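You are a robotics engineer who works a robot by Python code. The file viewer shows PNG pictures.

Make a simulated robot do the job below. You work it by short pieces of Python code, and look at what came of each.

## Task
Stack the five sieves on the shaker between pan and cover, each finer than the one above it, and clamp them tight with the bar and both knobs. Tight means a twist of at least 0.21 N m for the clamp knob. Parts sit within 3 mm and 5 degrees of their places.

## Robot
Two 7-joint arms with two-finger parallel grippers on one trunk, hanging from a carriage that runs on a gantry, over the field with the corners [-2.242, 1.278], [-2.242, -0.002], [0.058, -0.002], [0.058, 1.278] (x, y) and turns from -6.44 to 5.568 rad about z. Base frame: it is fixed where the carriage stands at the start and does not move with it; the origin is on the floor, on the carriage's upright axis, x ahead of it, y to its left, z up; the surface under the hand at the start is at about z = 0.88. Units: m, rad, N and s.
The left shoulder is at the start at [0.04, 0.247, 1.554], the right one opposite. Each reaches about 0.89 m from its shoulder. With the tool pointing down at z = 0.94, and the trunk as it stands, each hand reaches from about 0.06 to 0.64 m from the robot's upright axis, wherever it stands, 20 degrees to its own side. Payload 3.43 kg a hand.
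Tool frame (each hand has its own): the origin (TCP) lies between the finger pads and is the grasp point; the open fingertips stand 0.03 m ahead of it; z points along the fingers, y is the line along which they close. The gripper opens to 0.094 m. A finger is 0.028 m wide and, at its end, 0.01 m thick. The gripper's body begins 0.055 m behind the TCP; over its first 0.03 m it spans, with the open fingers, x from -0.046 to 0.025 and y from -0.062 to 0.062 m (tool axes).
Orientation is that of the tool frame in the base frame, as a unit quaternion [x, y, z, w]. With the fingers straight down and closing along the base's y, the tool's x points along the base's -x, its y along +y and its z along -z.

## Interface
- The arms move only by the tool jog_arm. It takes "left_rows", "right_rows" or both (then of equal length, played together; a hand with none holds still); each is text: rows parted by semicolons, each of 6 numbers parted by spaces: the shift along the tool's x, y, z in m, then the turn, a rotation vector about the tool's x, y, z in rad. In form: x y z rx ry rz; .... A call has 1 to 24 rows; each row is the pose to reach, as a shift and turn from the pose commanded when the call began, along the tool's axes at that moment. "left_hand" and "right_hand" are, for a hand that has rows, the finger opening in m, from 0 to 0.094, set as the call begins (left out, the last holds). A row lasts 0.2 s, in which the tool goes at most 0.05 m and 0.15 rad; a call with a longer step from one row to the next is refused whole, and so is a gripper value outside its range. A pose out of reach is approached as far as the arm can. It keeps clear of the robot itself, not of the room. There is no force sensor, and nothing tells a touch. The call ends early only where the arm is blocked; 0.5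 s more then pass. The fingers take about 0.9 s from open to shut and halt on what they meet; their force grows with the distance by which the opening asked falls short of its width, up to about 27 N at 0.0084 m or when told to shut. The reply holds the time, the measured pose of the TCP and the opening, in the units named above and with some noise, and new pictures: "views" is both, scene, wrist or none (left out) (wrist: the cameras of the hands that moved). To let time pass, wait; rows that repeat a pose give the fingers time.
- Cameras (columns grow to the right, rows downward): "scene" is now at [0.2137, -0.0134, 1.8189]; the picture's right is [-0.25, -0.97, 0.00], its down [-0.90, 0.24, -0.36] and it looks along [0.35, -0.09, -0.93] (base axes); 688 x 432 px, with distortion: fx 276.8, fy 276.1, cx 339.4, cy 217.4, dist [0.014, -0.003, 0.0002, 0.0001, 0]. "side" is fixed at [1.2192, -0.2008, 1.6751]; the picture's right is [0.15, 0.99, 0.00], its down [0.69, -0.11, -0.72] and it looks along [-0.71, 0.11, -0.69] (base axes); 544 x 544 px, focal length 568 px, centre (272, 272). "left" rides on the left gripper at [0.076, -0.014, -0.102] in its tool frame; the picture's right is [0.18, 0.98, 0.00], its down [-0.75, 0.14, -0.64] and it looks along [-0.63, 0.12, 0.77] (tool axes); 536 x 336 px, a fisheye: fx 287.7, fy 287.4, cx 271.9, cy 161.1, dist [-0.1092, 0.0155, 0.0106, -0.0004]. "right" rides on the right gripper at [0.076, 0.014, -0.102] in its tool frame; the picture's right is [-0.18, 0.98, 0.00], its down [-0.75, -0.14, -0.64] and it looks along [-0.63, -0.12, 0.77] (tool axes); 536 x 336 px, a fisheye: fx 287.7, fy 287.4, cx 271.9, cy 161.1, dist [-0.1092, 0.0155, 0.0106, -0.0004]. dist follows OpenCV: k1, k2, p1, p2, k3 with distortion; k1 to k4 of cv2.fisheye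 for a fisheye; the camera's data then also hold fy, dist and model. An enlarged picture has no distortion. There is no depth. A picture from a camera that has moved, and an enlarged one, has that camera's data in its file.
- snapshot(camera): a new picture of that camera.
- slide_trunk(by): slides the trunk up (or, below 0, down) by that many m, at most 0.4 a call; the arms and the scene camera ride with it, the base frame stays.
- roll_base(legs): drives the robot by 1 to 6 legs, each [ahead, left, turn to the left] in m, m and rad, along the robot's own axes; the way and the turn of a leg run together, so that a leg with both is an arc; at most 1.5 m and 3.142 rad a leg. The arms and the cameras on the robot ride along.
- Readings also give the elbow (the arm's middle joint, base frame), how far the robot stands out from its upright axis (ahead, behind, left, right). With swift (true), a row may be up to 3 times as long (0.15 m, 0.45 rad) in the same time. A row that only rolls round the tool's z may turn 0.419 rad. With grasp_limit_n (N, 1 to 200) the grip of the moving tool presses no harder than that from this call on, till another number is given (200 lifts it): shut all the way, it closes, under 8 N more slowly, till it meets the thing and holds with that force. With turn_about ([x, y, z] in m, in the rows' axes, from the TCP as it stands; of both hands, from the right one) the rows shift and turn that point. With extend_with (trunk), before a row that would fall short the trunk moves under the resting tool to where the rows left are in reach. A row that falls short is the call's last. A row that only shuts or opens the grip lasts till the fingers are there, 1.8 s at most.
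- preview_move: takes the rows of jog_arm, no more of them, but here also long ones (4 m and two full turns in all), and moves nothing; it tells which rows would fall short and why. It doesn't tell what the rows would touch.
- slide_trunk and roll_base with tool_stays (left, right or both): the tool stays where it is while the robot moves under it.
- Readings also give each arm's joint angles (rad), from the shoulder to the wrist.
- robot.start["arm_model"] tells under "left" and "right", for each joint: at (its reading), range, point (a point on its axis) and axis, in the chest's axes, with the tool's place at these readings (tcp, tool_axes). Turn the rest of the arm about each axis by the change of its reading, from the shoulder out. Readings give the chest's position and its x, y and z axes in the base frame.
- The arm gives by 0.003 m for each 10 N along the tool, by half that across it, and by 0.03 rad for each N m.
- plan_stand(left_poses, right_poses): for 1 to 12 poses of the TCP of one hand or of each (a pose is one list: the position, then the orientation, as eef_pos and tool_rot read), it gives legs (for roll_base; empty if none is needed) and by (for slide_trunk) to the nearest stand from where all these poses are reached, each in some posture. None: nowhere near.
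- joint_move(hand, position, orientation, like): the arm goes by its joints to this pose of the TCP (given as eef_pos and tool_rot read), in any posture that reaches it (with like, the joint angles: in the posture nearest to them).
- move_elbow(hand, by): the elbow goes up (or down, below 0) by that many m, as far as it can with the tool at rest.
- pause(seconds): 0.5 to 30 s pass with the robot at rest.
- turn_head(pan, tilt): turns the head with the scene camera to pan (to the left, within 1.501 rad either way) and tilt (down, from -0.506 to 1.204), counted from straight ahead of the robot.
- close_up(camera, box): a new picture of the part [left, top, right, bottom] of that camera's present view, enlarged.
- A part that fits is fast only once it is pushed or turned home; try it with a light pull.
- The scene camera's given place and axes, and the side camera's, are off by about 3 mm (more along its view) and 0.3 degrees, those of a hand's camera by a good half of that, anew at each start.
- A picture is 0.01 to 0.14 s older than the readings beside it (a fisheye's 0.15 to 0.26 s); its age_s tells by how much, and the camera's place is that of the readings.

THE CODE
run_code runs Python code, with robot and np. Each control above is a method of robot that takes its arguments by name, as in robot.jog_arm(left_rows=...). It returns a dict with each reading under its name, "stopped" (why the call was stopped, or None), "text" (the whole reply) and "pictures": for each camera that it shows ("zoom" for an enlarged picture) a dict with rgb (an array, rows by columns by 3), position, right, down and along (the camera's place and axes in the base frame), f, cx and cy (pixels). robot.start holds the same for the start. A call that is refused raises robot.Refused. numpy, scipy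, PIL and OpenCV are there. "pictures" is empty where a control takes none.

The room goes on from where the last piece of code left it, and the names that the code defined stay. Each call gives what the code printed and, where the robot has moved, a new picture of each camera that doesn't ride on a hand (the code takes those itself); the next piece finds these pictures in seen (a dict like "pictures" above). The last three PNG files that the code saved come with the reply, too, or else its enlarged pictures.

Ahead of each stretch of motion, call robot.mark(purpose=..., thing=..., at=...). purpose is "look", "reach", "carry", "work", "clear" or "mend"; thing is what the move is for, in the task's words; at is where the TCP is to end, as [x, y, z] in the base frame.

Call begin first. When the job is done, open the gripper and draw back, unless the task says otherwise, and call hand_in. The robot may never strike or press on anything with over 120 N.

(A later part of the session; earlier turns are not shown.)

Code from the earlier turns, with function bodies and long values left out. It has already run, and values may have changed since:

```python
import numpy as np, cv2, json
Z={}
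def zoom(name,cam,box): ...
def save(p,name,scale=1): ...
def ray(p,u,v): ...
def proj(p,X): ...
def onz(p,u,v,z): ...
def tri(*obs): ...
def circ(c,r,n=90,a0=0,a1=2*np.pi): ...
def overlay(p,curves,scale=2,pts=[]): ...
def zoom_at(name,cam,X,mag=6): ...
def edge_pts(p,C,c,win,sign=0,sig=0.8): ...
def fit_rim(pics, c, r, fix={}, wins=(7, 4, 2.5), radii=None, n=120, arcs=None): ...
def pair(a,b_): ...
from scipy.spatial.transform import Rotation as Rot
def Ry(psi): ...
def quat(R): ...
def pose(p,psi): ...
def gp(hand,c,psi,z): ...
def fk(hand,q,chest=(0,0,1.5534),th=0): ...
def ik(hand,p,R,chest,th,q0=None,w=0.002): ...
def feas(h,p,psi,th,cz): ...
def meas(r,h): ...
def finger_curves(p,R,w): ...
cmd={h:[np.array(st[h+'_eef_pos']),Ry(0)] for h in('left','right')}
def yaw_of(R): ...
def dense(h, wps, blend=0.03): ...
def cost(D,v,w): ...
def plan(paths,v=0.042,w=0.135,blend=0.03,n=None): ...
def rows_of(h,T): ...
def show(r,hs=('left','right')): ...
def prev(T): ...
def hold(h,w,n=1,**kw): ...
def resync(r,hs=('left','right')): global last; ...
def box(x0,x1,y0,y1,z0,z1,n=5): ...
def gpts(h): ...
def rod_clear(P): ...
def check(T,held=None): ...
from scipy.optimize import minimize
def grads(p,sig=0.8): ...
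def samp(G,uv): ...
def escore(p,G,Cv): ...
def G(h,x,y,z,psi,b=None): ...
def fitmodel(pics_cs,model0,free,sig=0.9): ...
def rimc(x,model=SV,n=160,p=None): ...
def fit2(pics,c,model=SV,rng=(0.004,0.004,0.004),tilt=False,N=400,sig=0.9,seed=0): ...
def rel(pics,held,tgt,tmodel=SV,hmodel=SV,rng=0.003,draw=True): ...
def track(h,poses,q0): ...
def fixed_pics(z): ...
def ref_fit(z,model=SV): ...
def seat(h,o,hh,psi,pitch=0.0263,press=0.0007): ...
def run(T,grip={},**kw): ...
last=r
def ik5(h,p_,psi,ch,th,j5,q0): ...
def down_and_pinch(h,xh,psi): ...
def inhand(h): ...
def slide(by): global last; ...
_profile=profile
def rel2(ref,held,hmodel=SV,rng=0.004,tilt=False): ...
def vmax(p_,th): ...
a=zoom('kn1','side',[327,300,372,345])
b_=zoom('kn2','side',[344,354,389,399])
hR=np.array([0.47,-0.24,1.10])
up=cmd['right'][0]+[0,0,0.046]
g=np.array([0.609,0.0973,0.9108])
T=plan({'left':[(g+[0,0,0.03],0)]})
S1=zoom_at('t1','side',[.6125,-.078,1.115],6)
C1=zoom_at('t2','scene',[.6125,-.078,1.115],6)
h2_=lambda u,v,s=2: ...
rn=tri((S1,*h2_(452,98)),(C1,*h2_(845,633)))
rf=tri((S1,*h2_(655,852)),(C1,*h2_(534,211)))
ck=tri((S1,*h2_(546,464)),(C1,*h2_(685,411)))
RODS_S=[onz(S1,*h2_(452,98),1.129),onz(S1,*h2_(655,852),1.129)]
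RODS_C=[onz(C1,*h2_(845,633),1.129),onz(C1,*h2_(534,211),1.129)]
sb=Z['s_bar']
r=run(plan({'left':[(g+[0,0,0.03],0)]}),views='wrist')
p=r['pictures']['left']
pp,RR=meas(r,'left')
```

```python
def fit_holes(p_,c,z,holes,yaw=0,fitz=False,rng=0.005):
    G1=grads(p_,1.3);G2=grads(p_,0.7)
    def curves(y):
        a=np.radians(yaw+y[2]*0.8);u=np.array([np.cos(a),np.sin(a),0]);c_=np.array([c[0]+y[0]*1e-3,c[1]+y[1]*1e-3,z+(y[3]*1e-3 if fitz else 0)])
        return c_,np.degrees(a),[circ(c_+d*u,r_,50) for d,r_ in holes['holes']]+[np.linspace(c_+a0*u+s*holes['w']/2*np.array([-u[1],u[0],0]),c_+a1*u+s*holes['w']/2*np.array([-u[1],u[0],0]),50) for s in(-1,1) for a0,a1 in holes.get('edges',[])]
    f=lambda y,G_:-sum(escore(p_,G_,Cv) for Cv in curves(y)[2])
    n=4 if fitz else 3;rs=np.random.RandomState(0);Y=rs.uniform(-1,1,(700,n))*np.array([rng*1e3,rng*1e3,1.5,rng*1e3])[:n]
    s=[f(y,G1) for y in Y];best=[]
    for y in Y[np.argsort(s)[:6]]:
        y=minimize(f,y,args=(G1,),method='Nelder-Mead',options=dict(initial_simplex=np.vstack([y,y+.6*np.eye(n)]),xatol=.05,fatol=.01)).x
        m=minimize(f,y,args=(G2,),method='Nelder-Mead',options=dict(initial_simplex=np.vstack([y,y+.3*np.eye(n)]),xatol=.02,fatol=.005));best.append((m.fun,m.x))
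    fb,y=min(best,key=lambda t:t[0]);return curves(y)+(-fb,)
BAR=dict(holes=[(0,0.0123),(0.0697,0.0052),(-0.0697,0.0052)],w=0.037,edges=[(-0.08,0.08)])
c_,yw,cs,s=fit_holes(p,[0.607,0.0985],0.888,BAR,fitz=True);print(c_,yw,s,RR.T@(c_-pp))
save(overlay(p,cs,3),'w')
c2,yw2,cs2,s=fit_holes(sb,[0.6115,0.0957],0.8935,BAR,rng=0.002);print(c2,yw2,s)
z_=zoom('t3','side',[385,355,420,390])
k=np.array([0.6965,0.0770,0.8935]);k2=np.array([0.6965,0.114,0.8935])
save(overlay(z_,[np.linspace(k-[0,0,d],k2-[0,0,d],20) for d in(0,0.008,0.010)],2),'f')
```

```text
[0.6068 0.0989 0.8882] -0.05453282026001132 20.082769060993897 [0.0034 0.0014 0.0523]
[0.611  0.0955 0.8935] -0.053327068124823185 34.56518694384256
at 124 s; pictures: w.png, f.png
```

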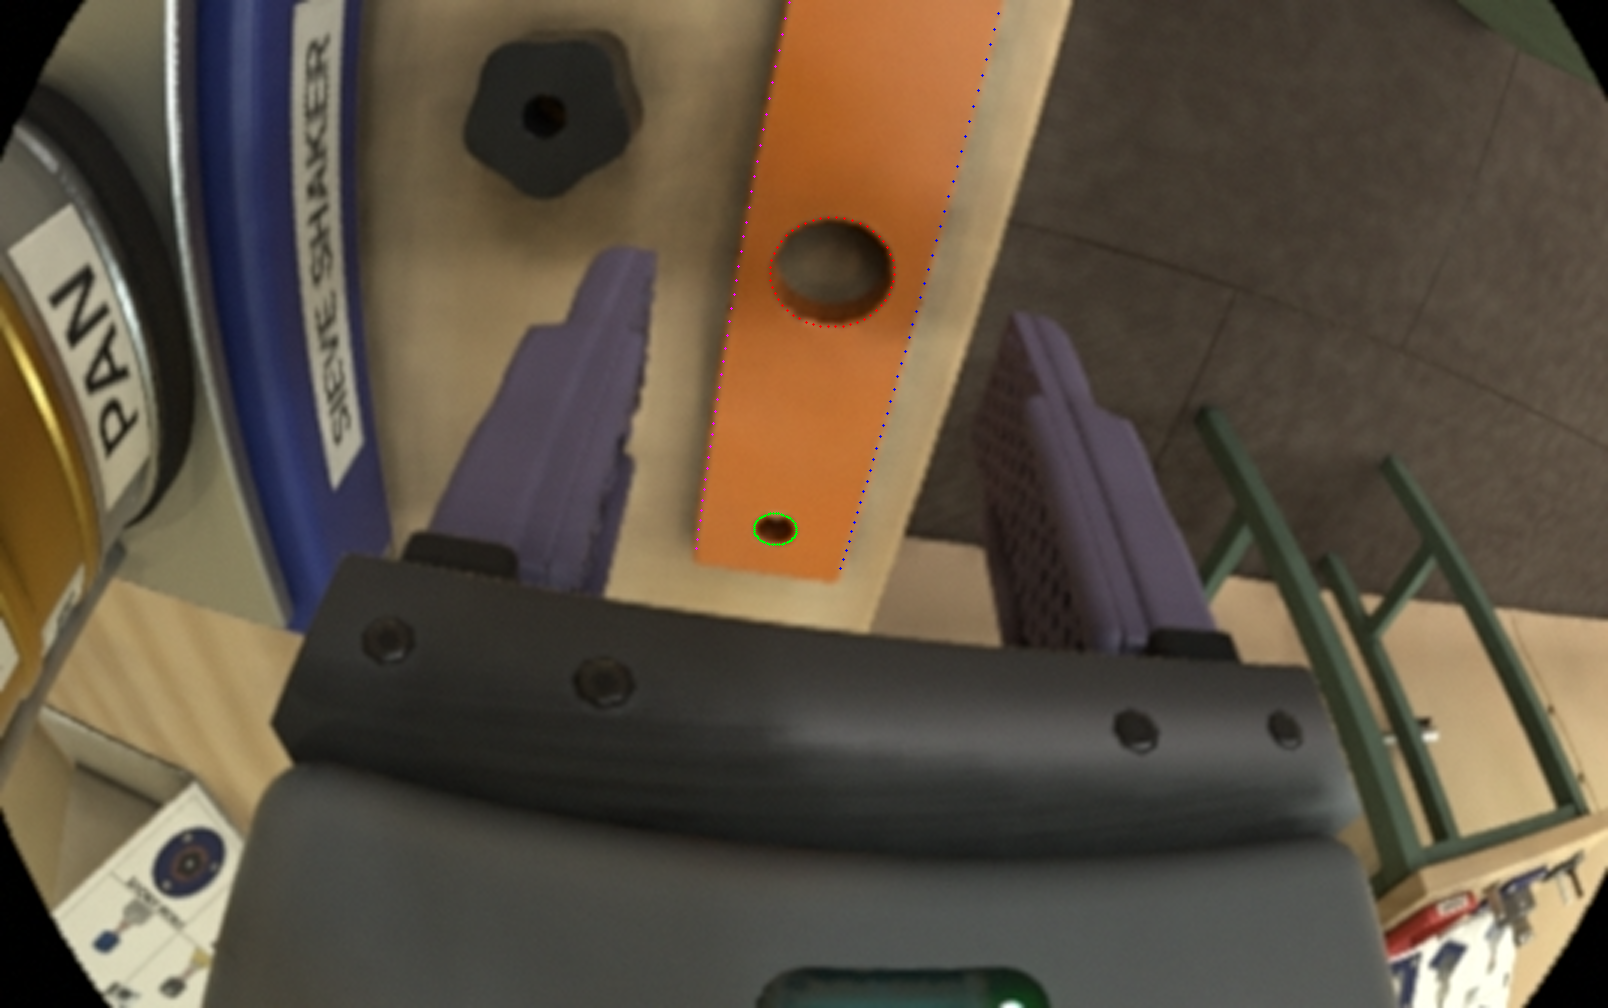

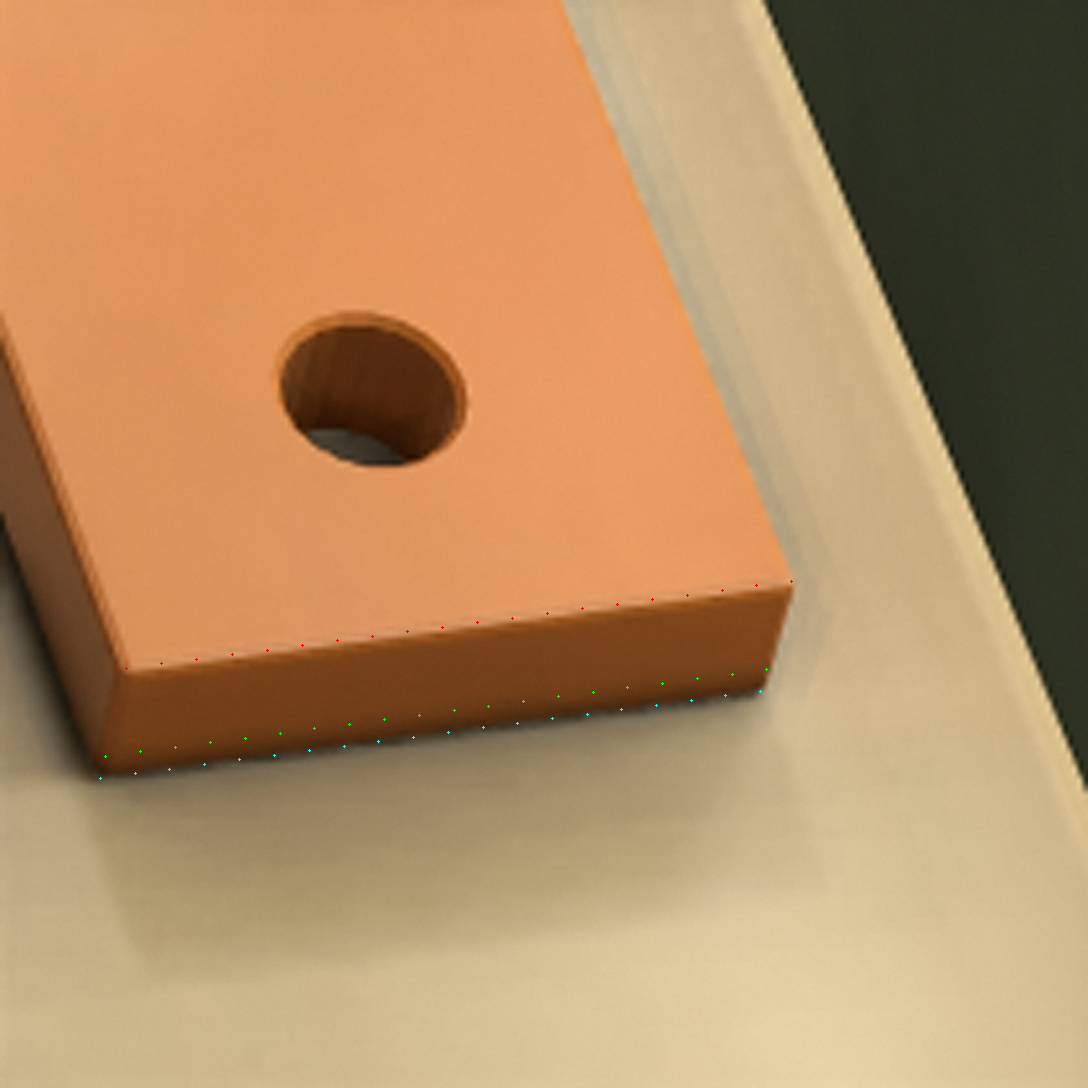

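```python
g=cmd['left'][0]+[-0.003,0.001,-0.0295];print(g)
run(plan({'left':[(g,0)]},v=0.014),{'left':0.05},quiet=True)
r=hold('left',0.0,views='wrist')
p=r['pictures']['left'];pp,RR=meas(r,'left')
c_,yw,cs,s=fit_holes(p,[0.607,0.0985],0.888,BAR,fitz=True,rng=0.003);print(c_,yw,s,RR.T@(c_-pp))
save(overlay(p,cs,3),'w')
a=zoom_at('t1','side',[0.611,0.0955,0.8935],5)
c2,yw2,cs2,s=fit_holes(a,[0.611,0.0955],0.8935,BAR,rng=0.002);print(c2,yw2,s)
save(overlay(a,cs2,2),'f')
```

```text
[0.606  0.0983 0.9113]
left [0.6073 0.0962 0.9131] yaw -0.1 z [-0.002 -0.002 -1.   ] err [ 1.3 -2.1  1.8] w 0.0378 elbow [0.3308, 0.1954, 1.3124] q [0.323, 0.133, -0.003, 0.714, -0.251, -1.026, 0.585]
t 126.5 chest [0.0525, 0.0023, 1.6221] [0.0529, 0.0019, -0.413] stopped None
[0.6087 0.098  0.8896] 0.250445751340359 15.265688956189813 [-0.0014  0.0019  0.0235]
[0.6111 0.0951 0.8935] -0.09762994241350126 25.056098493566743
at 127 s; pictures: scene, side, w.png, f.png
```

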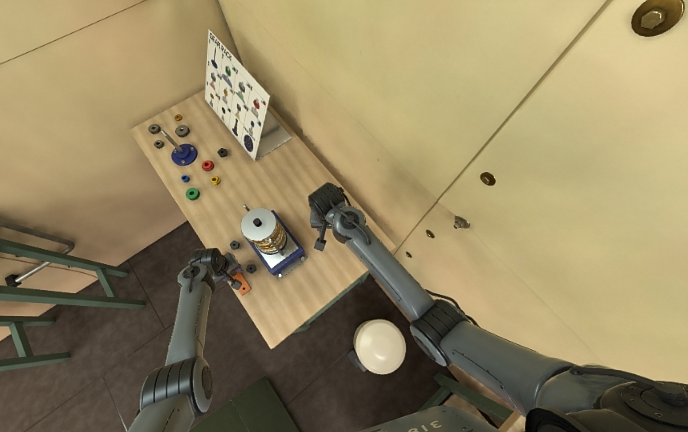

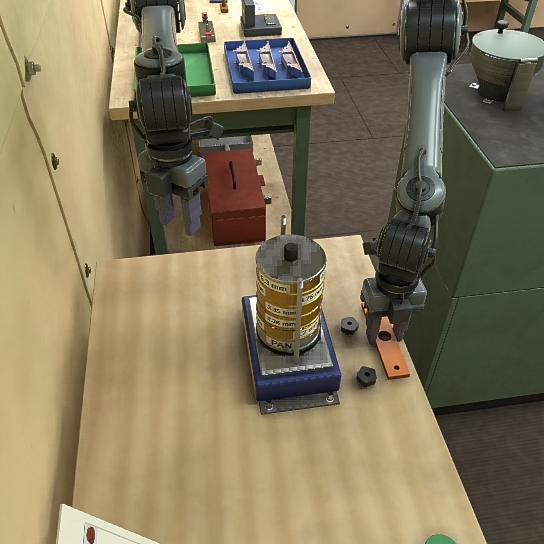

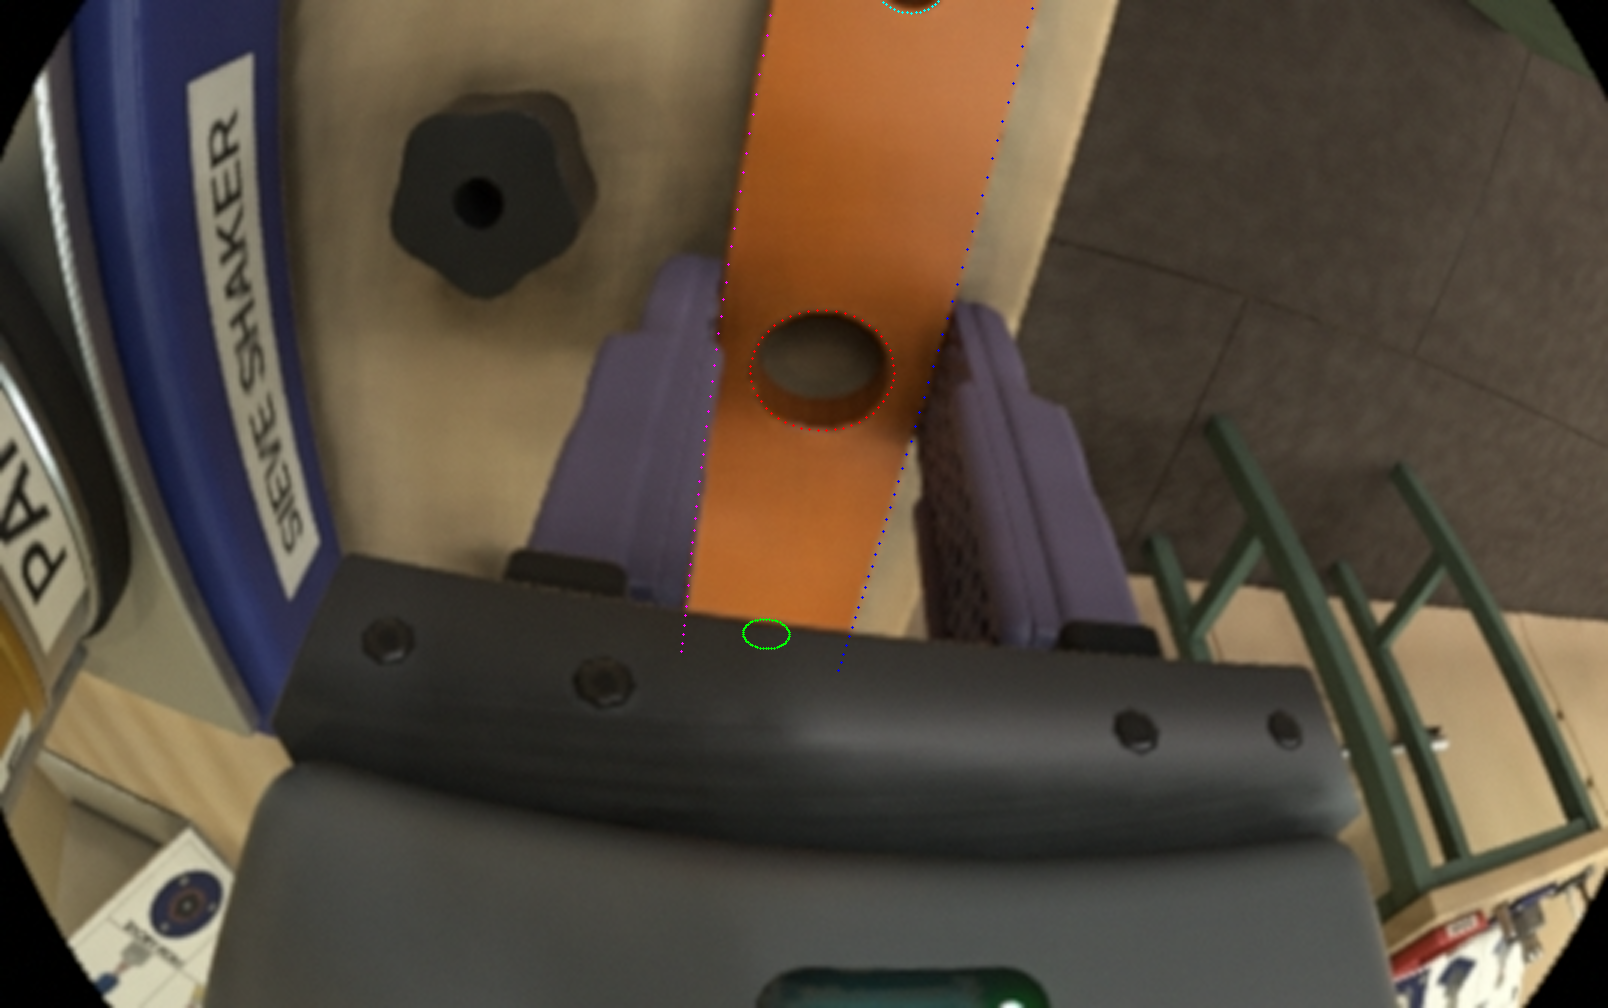

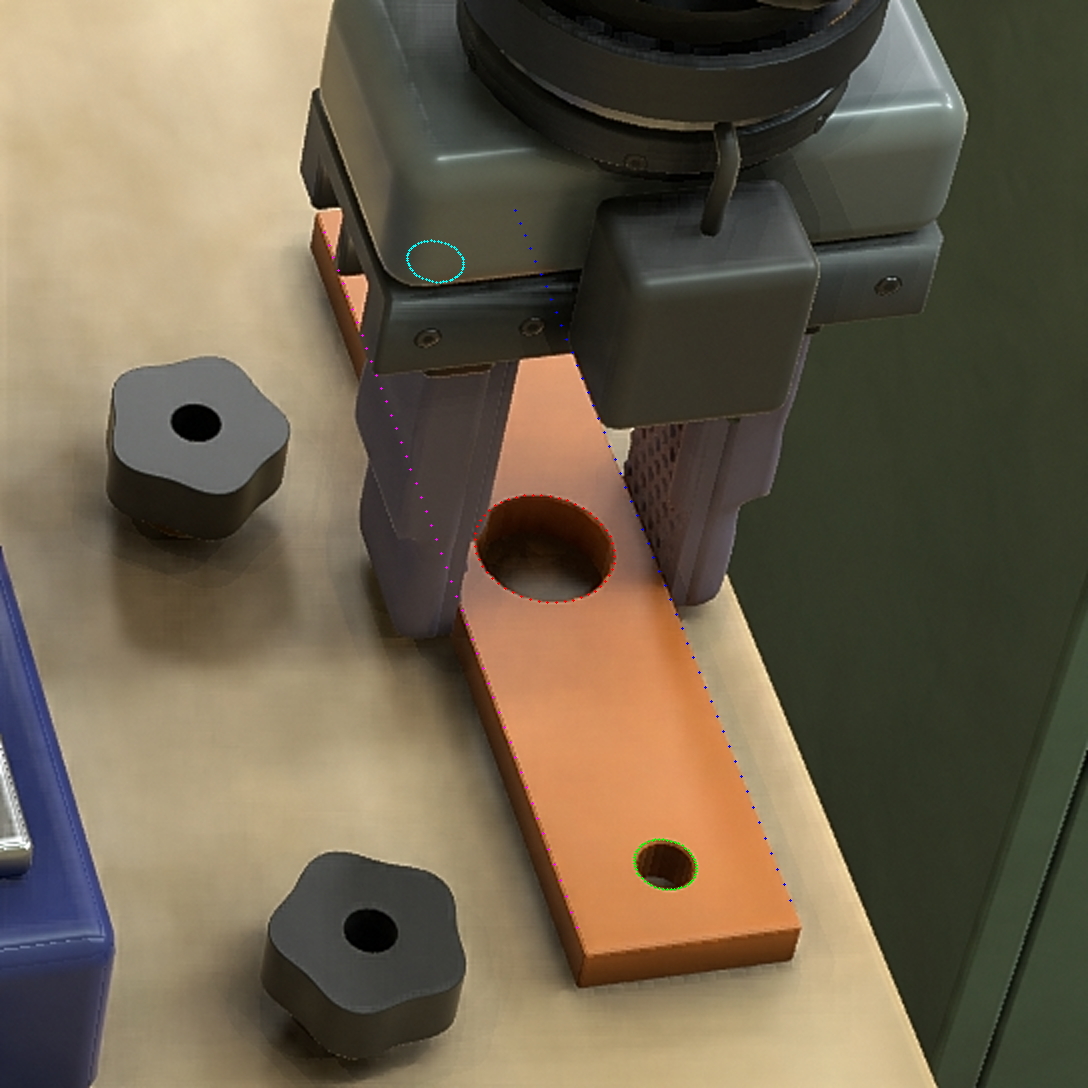

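```python
robot.mark(purpose='carry',thing='bar',at=[0.606,-0.0755,1.138])
hb=np.array([0.6055,-0.0752,1.1625])
profile=lambda n:_profile(n,3.5,4.5)
T=plan({'left':[(np.array([0.606,0.075,hb[2]+0.012]),0,0.075),(hb,0)]},v=0.036);print(T['left'][:,:3].T)
profile=_profile
r=run(T,views='wrist')
p=r['pictures']['left'];pp,RR=meas(r,'left')
c_,yw,cs,s=fit_holes(p,(pp+RR@[-0.0014,0.0019,0.0235])[:2],pp[2]-0.0235,BAR,fitz=True,rng=0.003);print(c_,yw,s,RR.T@(c_-pp))
save(overlay(p,cs,3),'w')
def bar_check(zb):
    a=zoom_at('t1','side',[.6125,-.078,1.125],5);b_=zoom_at('t2','scene',[.6125,-.078,1.115],6);A=[];B=[];ims=[]
    for p_,rods in((a,RODS_S),(b_,RODS_C)):
        m=(rods[0]+rods[1])/2;ry=np.degrees(np.arctan2(*(rods[1]-rods[0])[1::-1]))
        c2,yw2,cs2,s=fit_holes(p_,m[:2],zb,BAR,rng=0.004);o=(c2-m)[:2];print(c2,'diff mm',o*1000,'yaw diff',yw2-ry,s)
        dd=c2-np.array(p_['position']);k=dd[:2]/dd[2];A+=[[1,0,-k[0]],[0,1,-k[1]]];B+=list(o);ims.append(overlay(p_,cs2,2,pts=rods))
    sol=np.linalg.lstsq(np.array(A),np.array(B),rcond=None)[0];print('offset',sol[:2]*1000,'bar top',zb+sol[2],(np.array(A)@sol-B)*1000)
    save(pair(ims[0],ims[1][:,300:1100]),'f');return sol[:2],zb+sol[2]
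ob,zb=bar_check(1.144)
```

```text
[[ 0.606   0.606   0.606   0.606   0.606   0.606   0.606   0.606   0.6059
   0.6058  0.6057  0.6056  0.6056  0.6055  0.6055]
 [ 0.0979  0.0965  0.0943  0.0913  0.0882  0.0851  0.082   0.0751  0.0543
   0.0217 -0.0132 -0.0403 -0.0597 -0.0713 -0.0752]
 [ 0.9163  0.9312  0.9561  0.9909  1.0258  1.0606  1.0954  1.1296  1.1571
   1.1684  1.1675  1.1653  1.1637  1.1628  1.1625]]
left [ 0.6051 -0.0765  1.1641] yaw -0.1 z [-0.002  0.    -1.   ] err [-0.4 -1.3  1.6] w 0.0378 elbow [0.3083, 0.1207, 1.3175] q [0.351, -0.096, -0.084, 1.403, -0.304, -1.772, 0.817]
t 129.8 chest [0.0525, 0.0023, 1.6221] [0.0529, 0.0019, -0.413] stopped None
[ 0.6072 -0.075   1.1403] 0.23407252284927954 15.779992453317899 [-0.0022  0.0015  0.0238]
[ 0.611 -0.077  1.144] diff mm [0.2717 1.38  ] yaw diff -0.08622886369572333 22.172267544039755
[ 0.6094 -0.0778  1.144 ] diff mm [-1.5485  1.1285] yaw diff -0.6563889786646269 16.567823247376197
offset [-0.9892  1.3937] bar top 1.1429249854493662 [-0.0299 -0.2369  0.0299  0.2369]
at 130 s; pictures: scene, side, w.png, f.png
```

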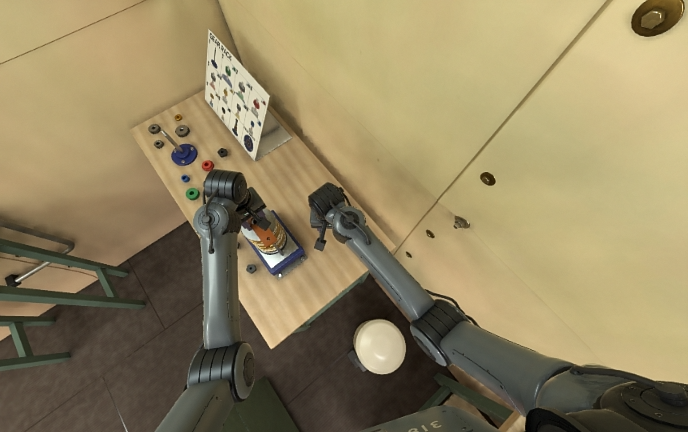

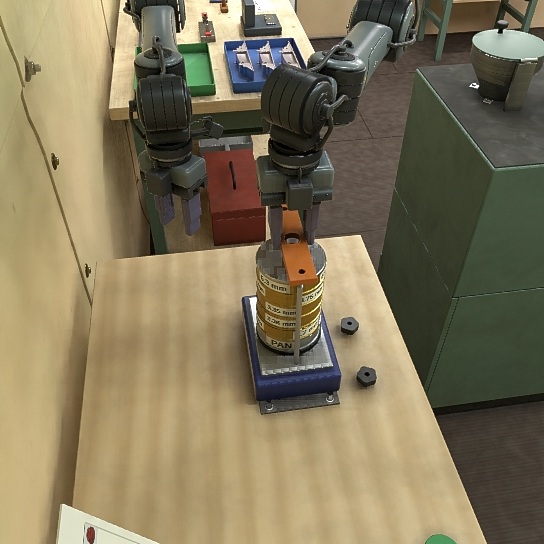

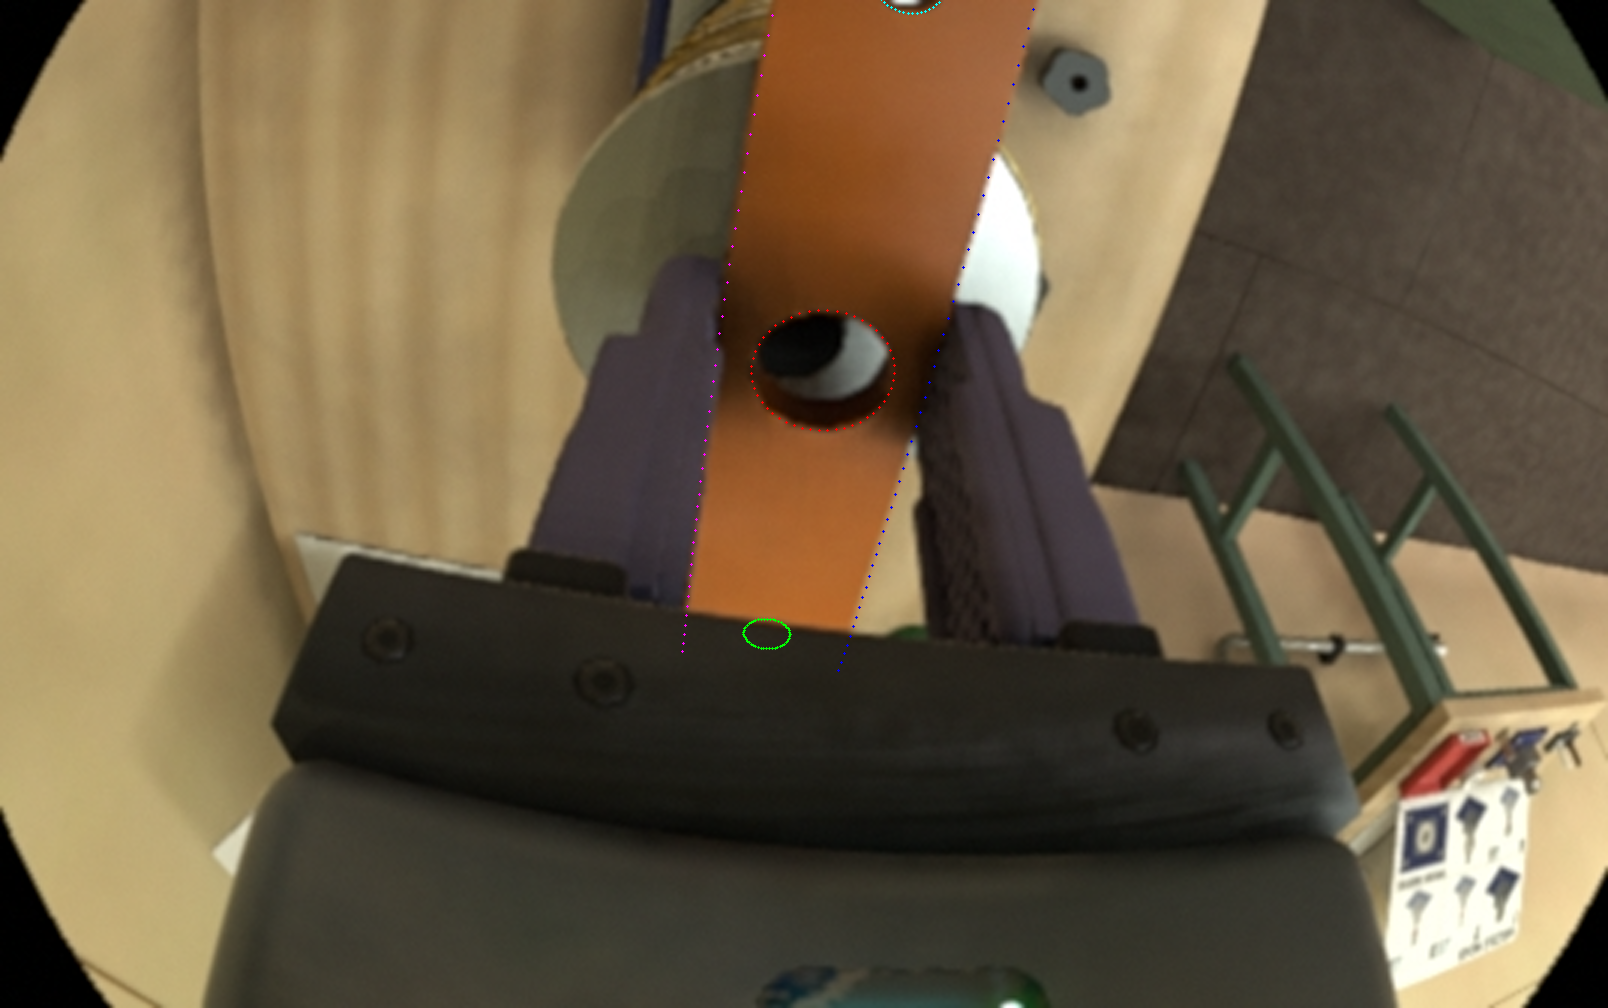

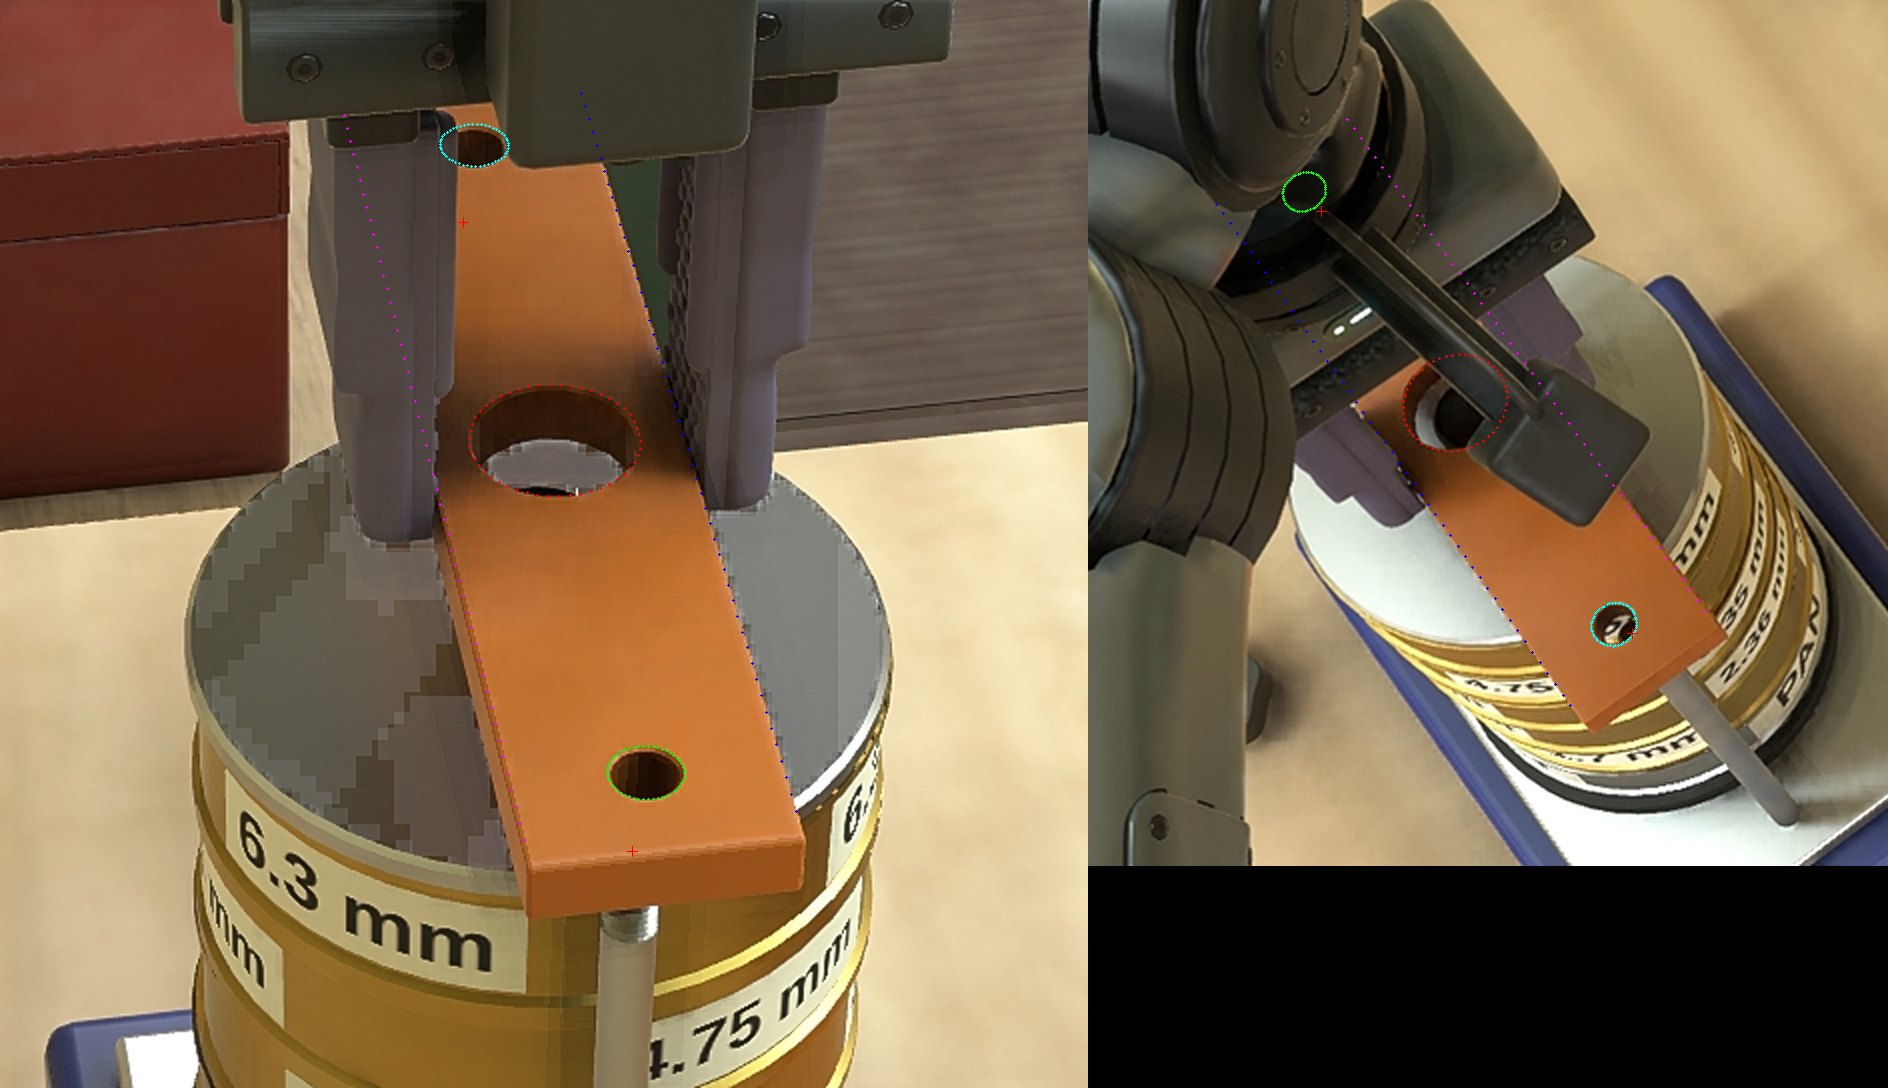

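```python
c0=cmd['left'][0];tp=c0+[0.0013,-0.0011,-0.009]
r=run(plan({'left':[(np.r_[tp[:2],c0[2]-0.0015],0,0.001),(tp,0)]},v=0.004),views='wrist')
ob,zb2=bar_check(zb-0.009)
```

```text
left [ 0.6062 -0.0766  1.1533] yaw -0.1 z [-0.002 -0.002 -1.   ] err [-0.6 -0.3 -0.2] w 0.0378 elbow [0.3076, 0.1242, 1.3154] q [0.351, -0.089, -0.091, 1.374, -0.3, -1.742, 0.819]
t 131.2 chest [0.0524, 0.0023, 1.6221] [0.0529, 0.0019, -0.413] stopped None
[ 0.6122 -0.0776  1.1339] diff mm [1.4571 0.7705] yaw diff -0.04972603147126086 22.21600996093307
[ 0.6101 -0.0781  1.1339] diff mm [-0.8053  0.8116] yaw diff -0.4383486503597287 15.827889142984073
offset [-0.1146  0.9667] bar top 1.1325371653127625 [-0.0151 -0.1198  0.0151  0.1198]
at 131 s; pictures: scene, side, f.png
```

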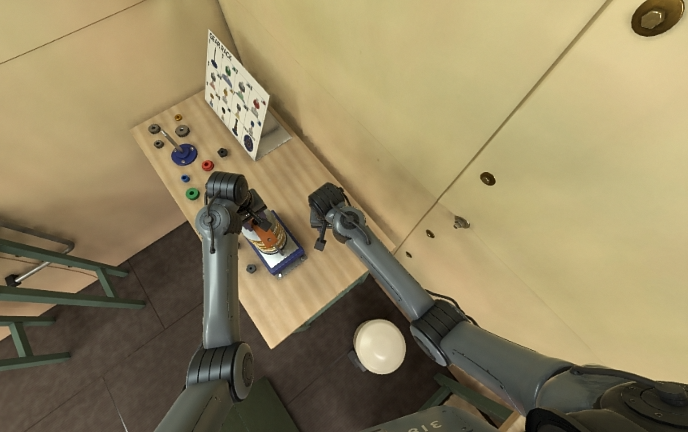

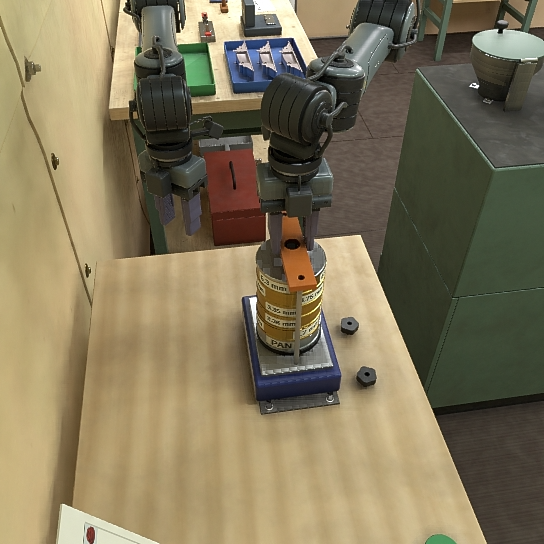

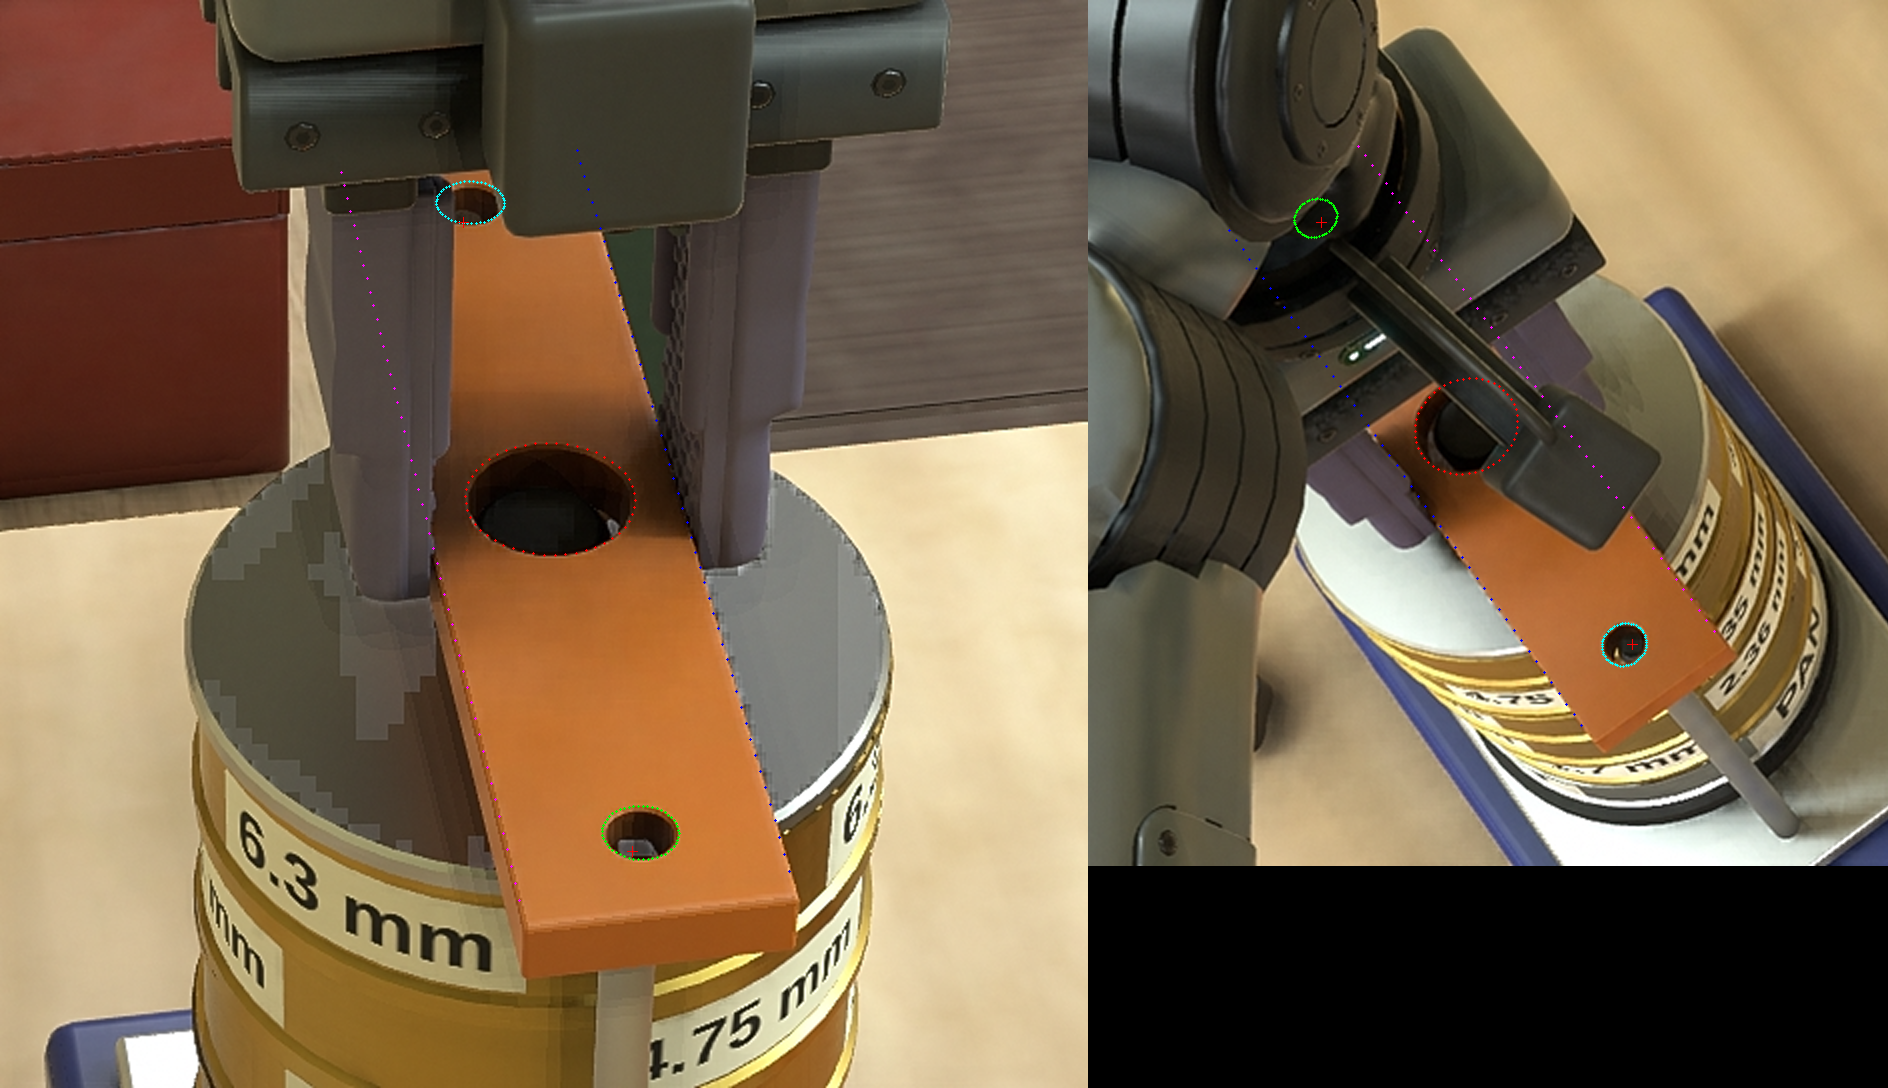

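```python
tp=cmd['left'][0]+[0.0001,-0.0008,-(zb2-1.1187)-0.001]
r=run(plan({'left':[(tp,0)]},v=0.006),views='wrist')
ob,zb3=bar_check(1.1187)
def star(c,phi,R0=0.0158,A=0.0012,n=100):
    a=np.linspace(0,2*np.pi,n,endpoint=False);rr=R0+A*np.cos(5*(a-np.radians(phi)))
    return np.stack([c[0]+rr*np.cos(a),c[1]+rr*np.sin(a),np.full(n,c[2])],1)
KN=dict(R0=0.0158,A=0.0012,rh=0.0045)
def fit_star(p_,c,phi=None,rng=0.003,fitz=False,shape=False,dphi=8,N=600,sg=(1.5,0.8)):
    G1=grads(p_,sg[0]);G2=grads(p_,sg[1]);c=np.array(c,float)
    def curves(y):
        c_=c+np.array([y[0],y[1],y[3] if fitz else 0])*1e-3;ph=(phi or 0)+y[2]*4
        k=(KN['R0']+y[4]*3e-4,KN['A']+y[5]*2e-4,KN['rh']+y[6]*2e-4) if shape else (KN['R0'],KN['A'],KN['rh'])
        return c_,ph,[star(c_,ph,k[0],k[1]),circ(c_,k[2],40)],k
    f=lambda y,G_:-sum(w*escore(p_,G_,Cv) for w,Cv in zip((1,.5),curves(y)[2]))
    n=7 if shape else 4;rs=np.random.RandomState(0);Y=rs.uniform(-1,1,(N,n))*np.array([rng*1e3,rng*1e3,9 if phi is None else dphi/4,rng*1e3,2,1,1])[:n]
    s=[f(y,G1) for y in Y];best=[]
    for y in Y[np.argsort(s)[:6]]:
        y=minimize(f,y,args=(G1,),method='Nelder-Mead',options=dict(initial_simplex=np.vstack([y,y+.6*np.eye(n)]),xatol=.05,fatol=.01)).x
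        m=minimize(f,y,args=(G2,),method='Nelder-Mead',options=dict(initial_simplex=np.vstack([y,y+.3*np.eye(n)]),xatol=.02,fatol=.005));best.append((m.fun,m.x))
    fb,y=min(best,key=lambda t:t[0]);return curves(y)+(round(-fb,2),)
K1=fit_star(Z['kn1'],[0.583,0.0387,0.9055],shape=True,rng=0.0015,sg=(3,1.5));K2=fit_star(Z['kn2'],[0.695,0.0394,0.9055],shape=True,rng=0.0015,sg=(3,1.5))
for K in(K1,K2): print(K[0],K[1]%72,K[3],K[4])
save(pair(overlay(Z['kn1'],K1[2]+[star(K1[0]-[0,0,0.013],K1[1],*K1[3][:2]),circ(K1[0]-[0,0,0.022],0.008)],2)[200:950,200:900],overlay(Z['kn2'],K2[2]+[star(K2[0]-[0,0,0.013],K2[1],*K2[3][:2]),circ(K2[0]-[0,0,0.022],0.008)],2)[200:950,200:900]),'k')
```

```text
left [ 0.6075 -0.0778  1.1455] yaw -0.0 z [-0.006  0.002 -1.   ] err [ 0.6    -0.7     6.8372] w 0.0378 elbow [0.3116, 0.1226, 1.3192] q [0.358, -0.086, -0.101, 1.344, -0.293, -1.721, 0.822]
t 132.5 chest [0.0524, 0.0025, 1.6224] [0.0528, 0.0019, -0.413] stopped None
[ 0.6047 -0.0771  1.1187] diff mm [-6.0274  1.2875] yaw diff -0.12057267367627728 17.680108661658636
[ 0.6146 -0.0789  1.1187] diff mm [ 3.6518 -0.0324] yaw diff 0.21962986887513114 15.451810828505955
offset [ 0.7099 -0.1236] bar top 1.1248065346623766 [-0.0066 -0.0531  0.0066  0.0531]
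[0.5832 0.0376 0.9055] 4.111809527356423 (np.float64(0.015495310165792454), np.float64(0.0012062518862847732), np.float64(0.004497465159443204)) 7.79
[0.6946 0.0384 0.9055] 46.643242358862295 (np.float64(0.015553625341454949), np.float64(0.0011481725793530103), np.float64(0.004463652013047858)) 7.77
at 133 s; pictures: scene, side, f.png, k.png
```

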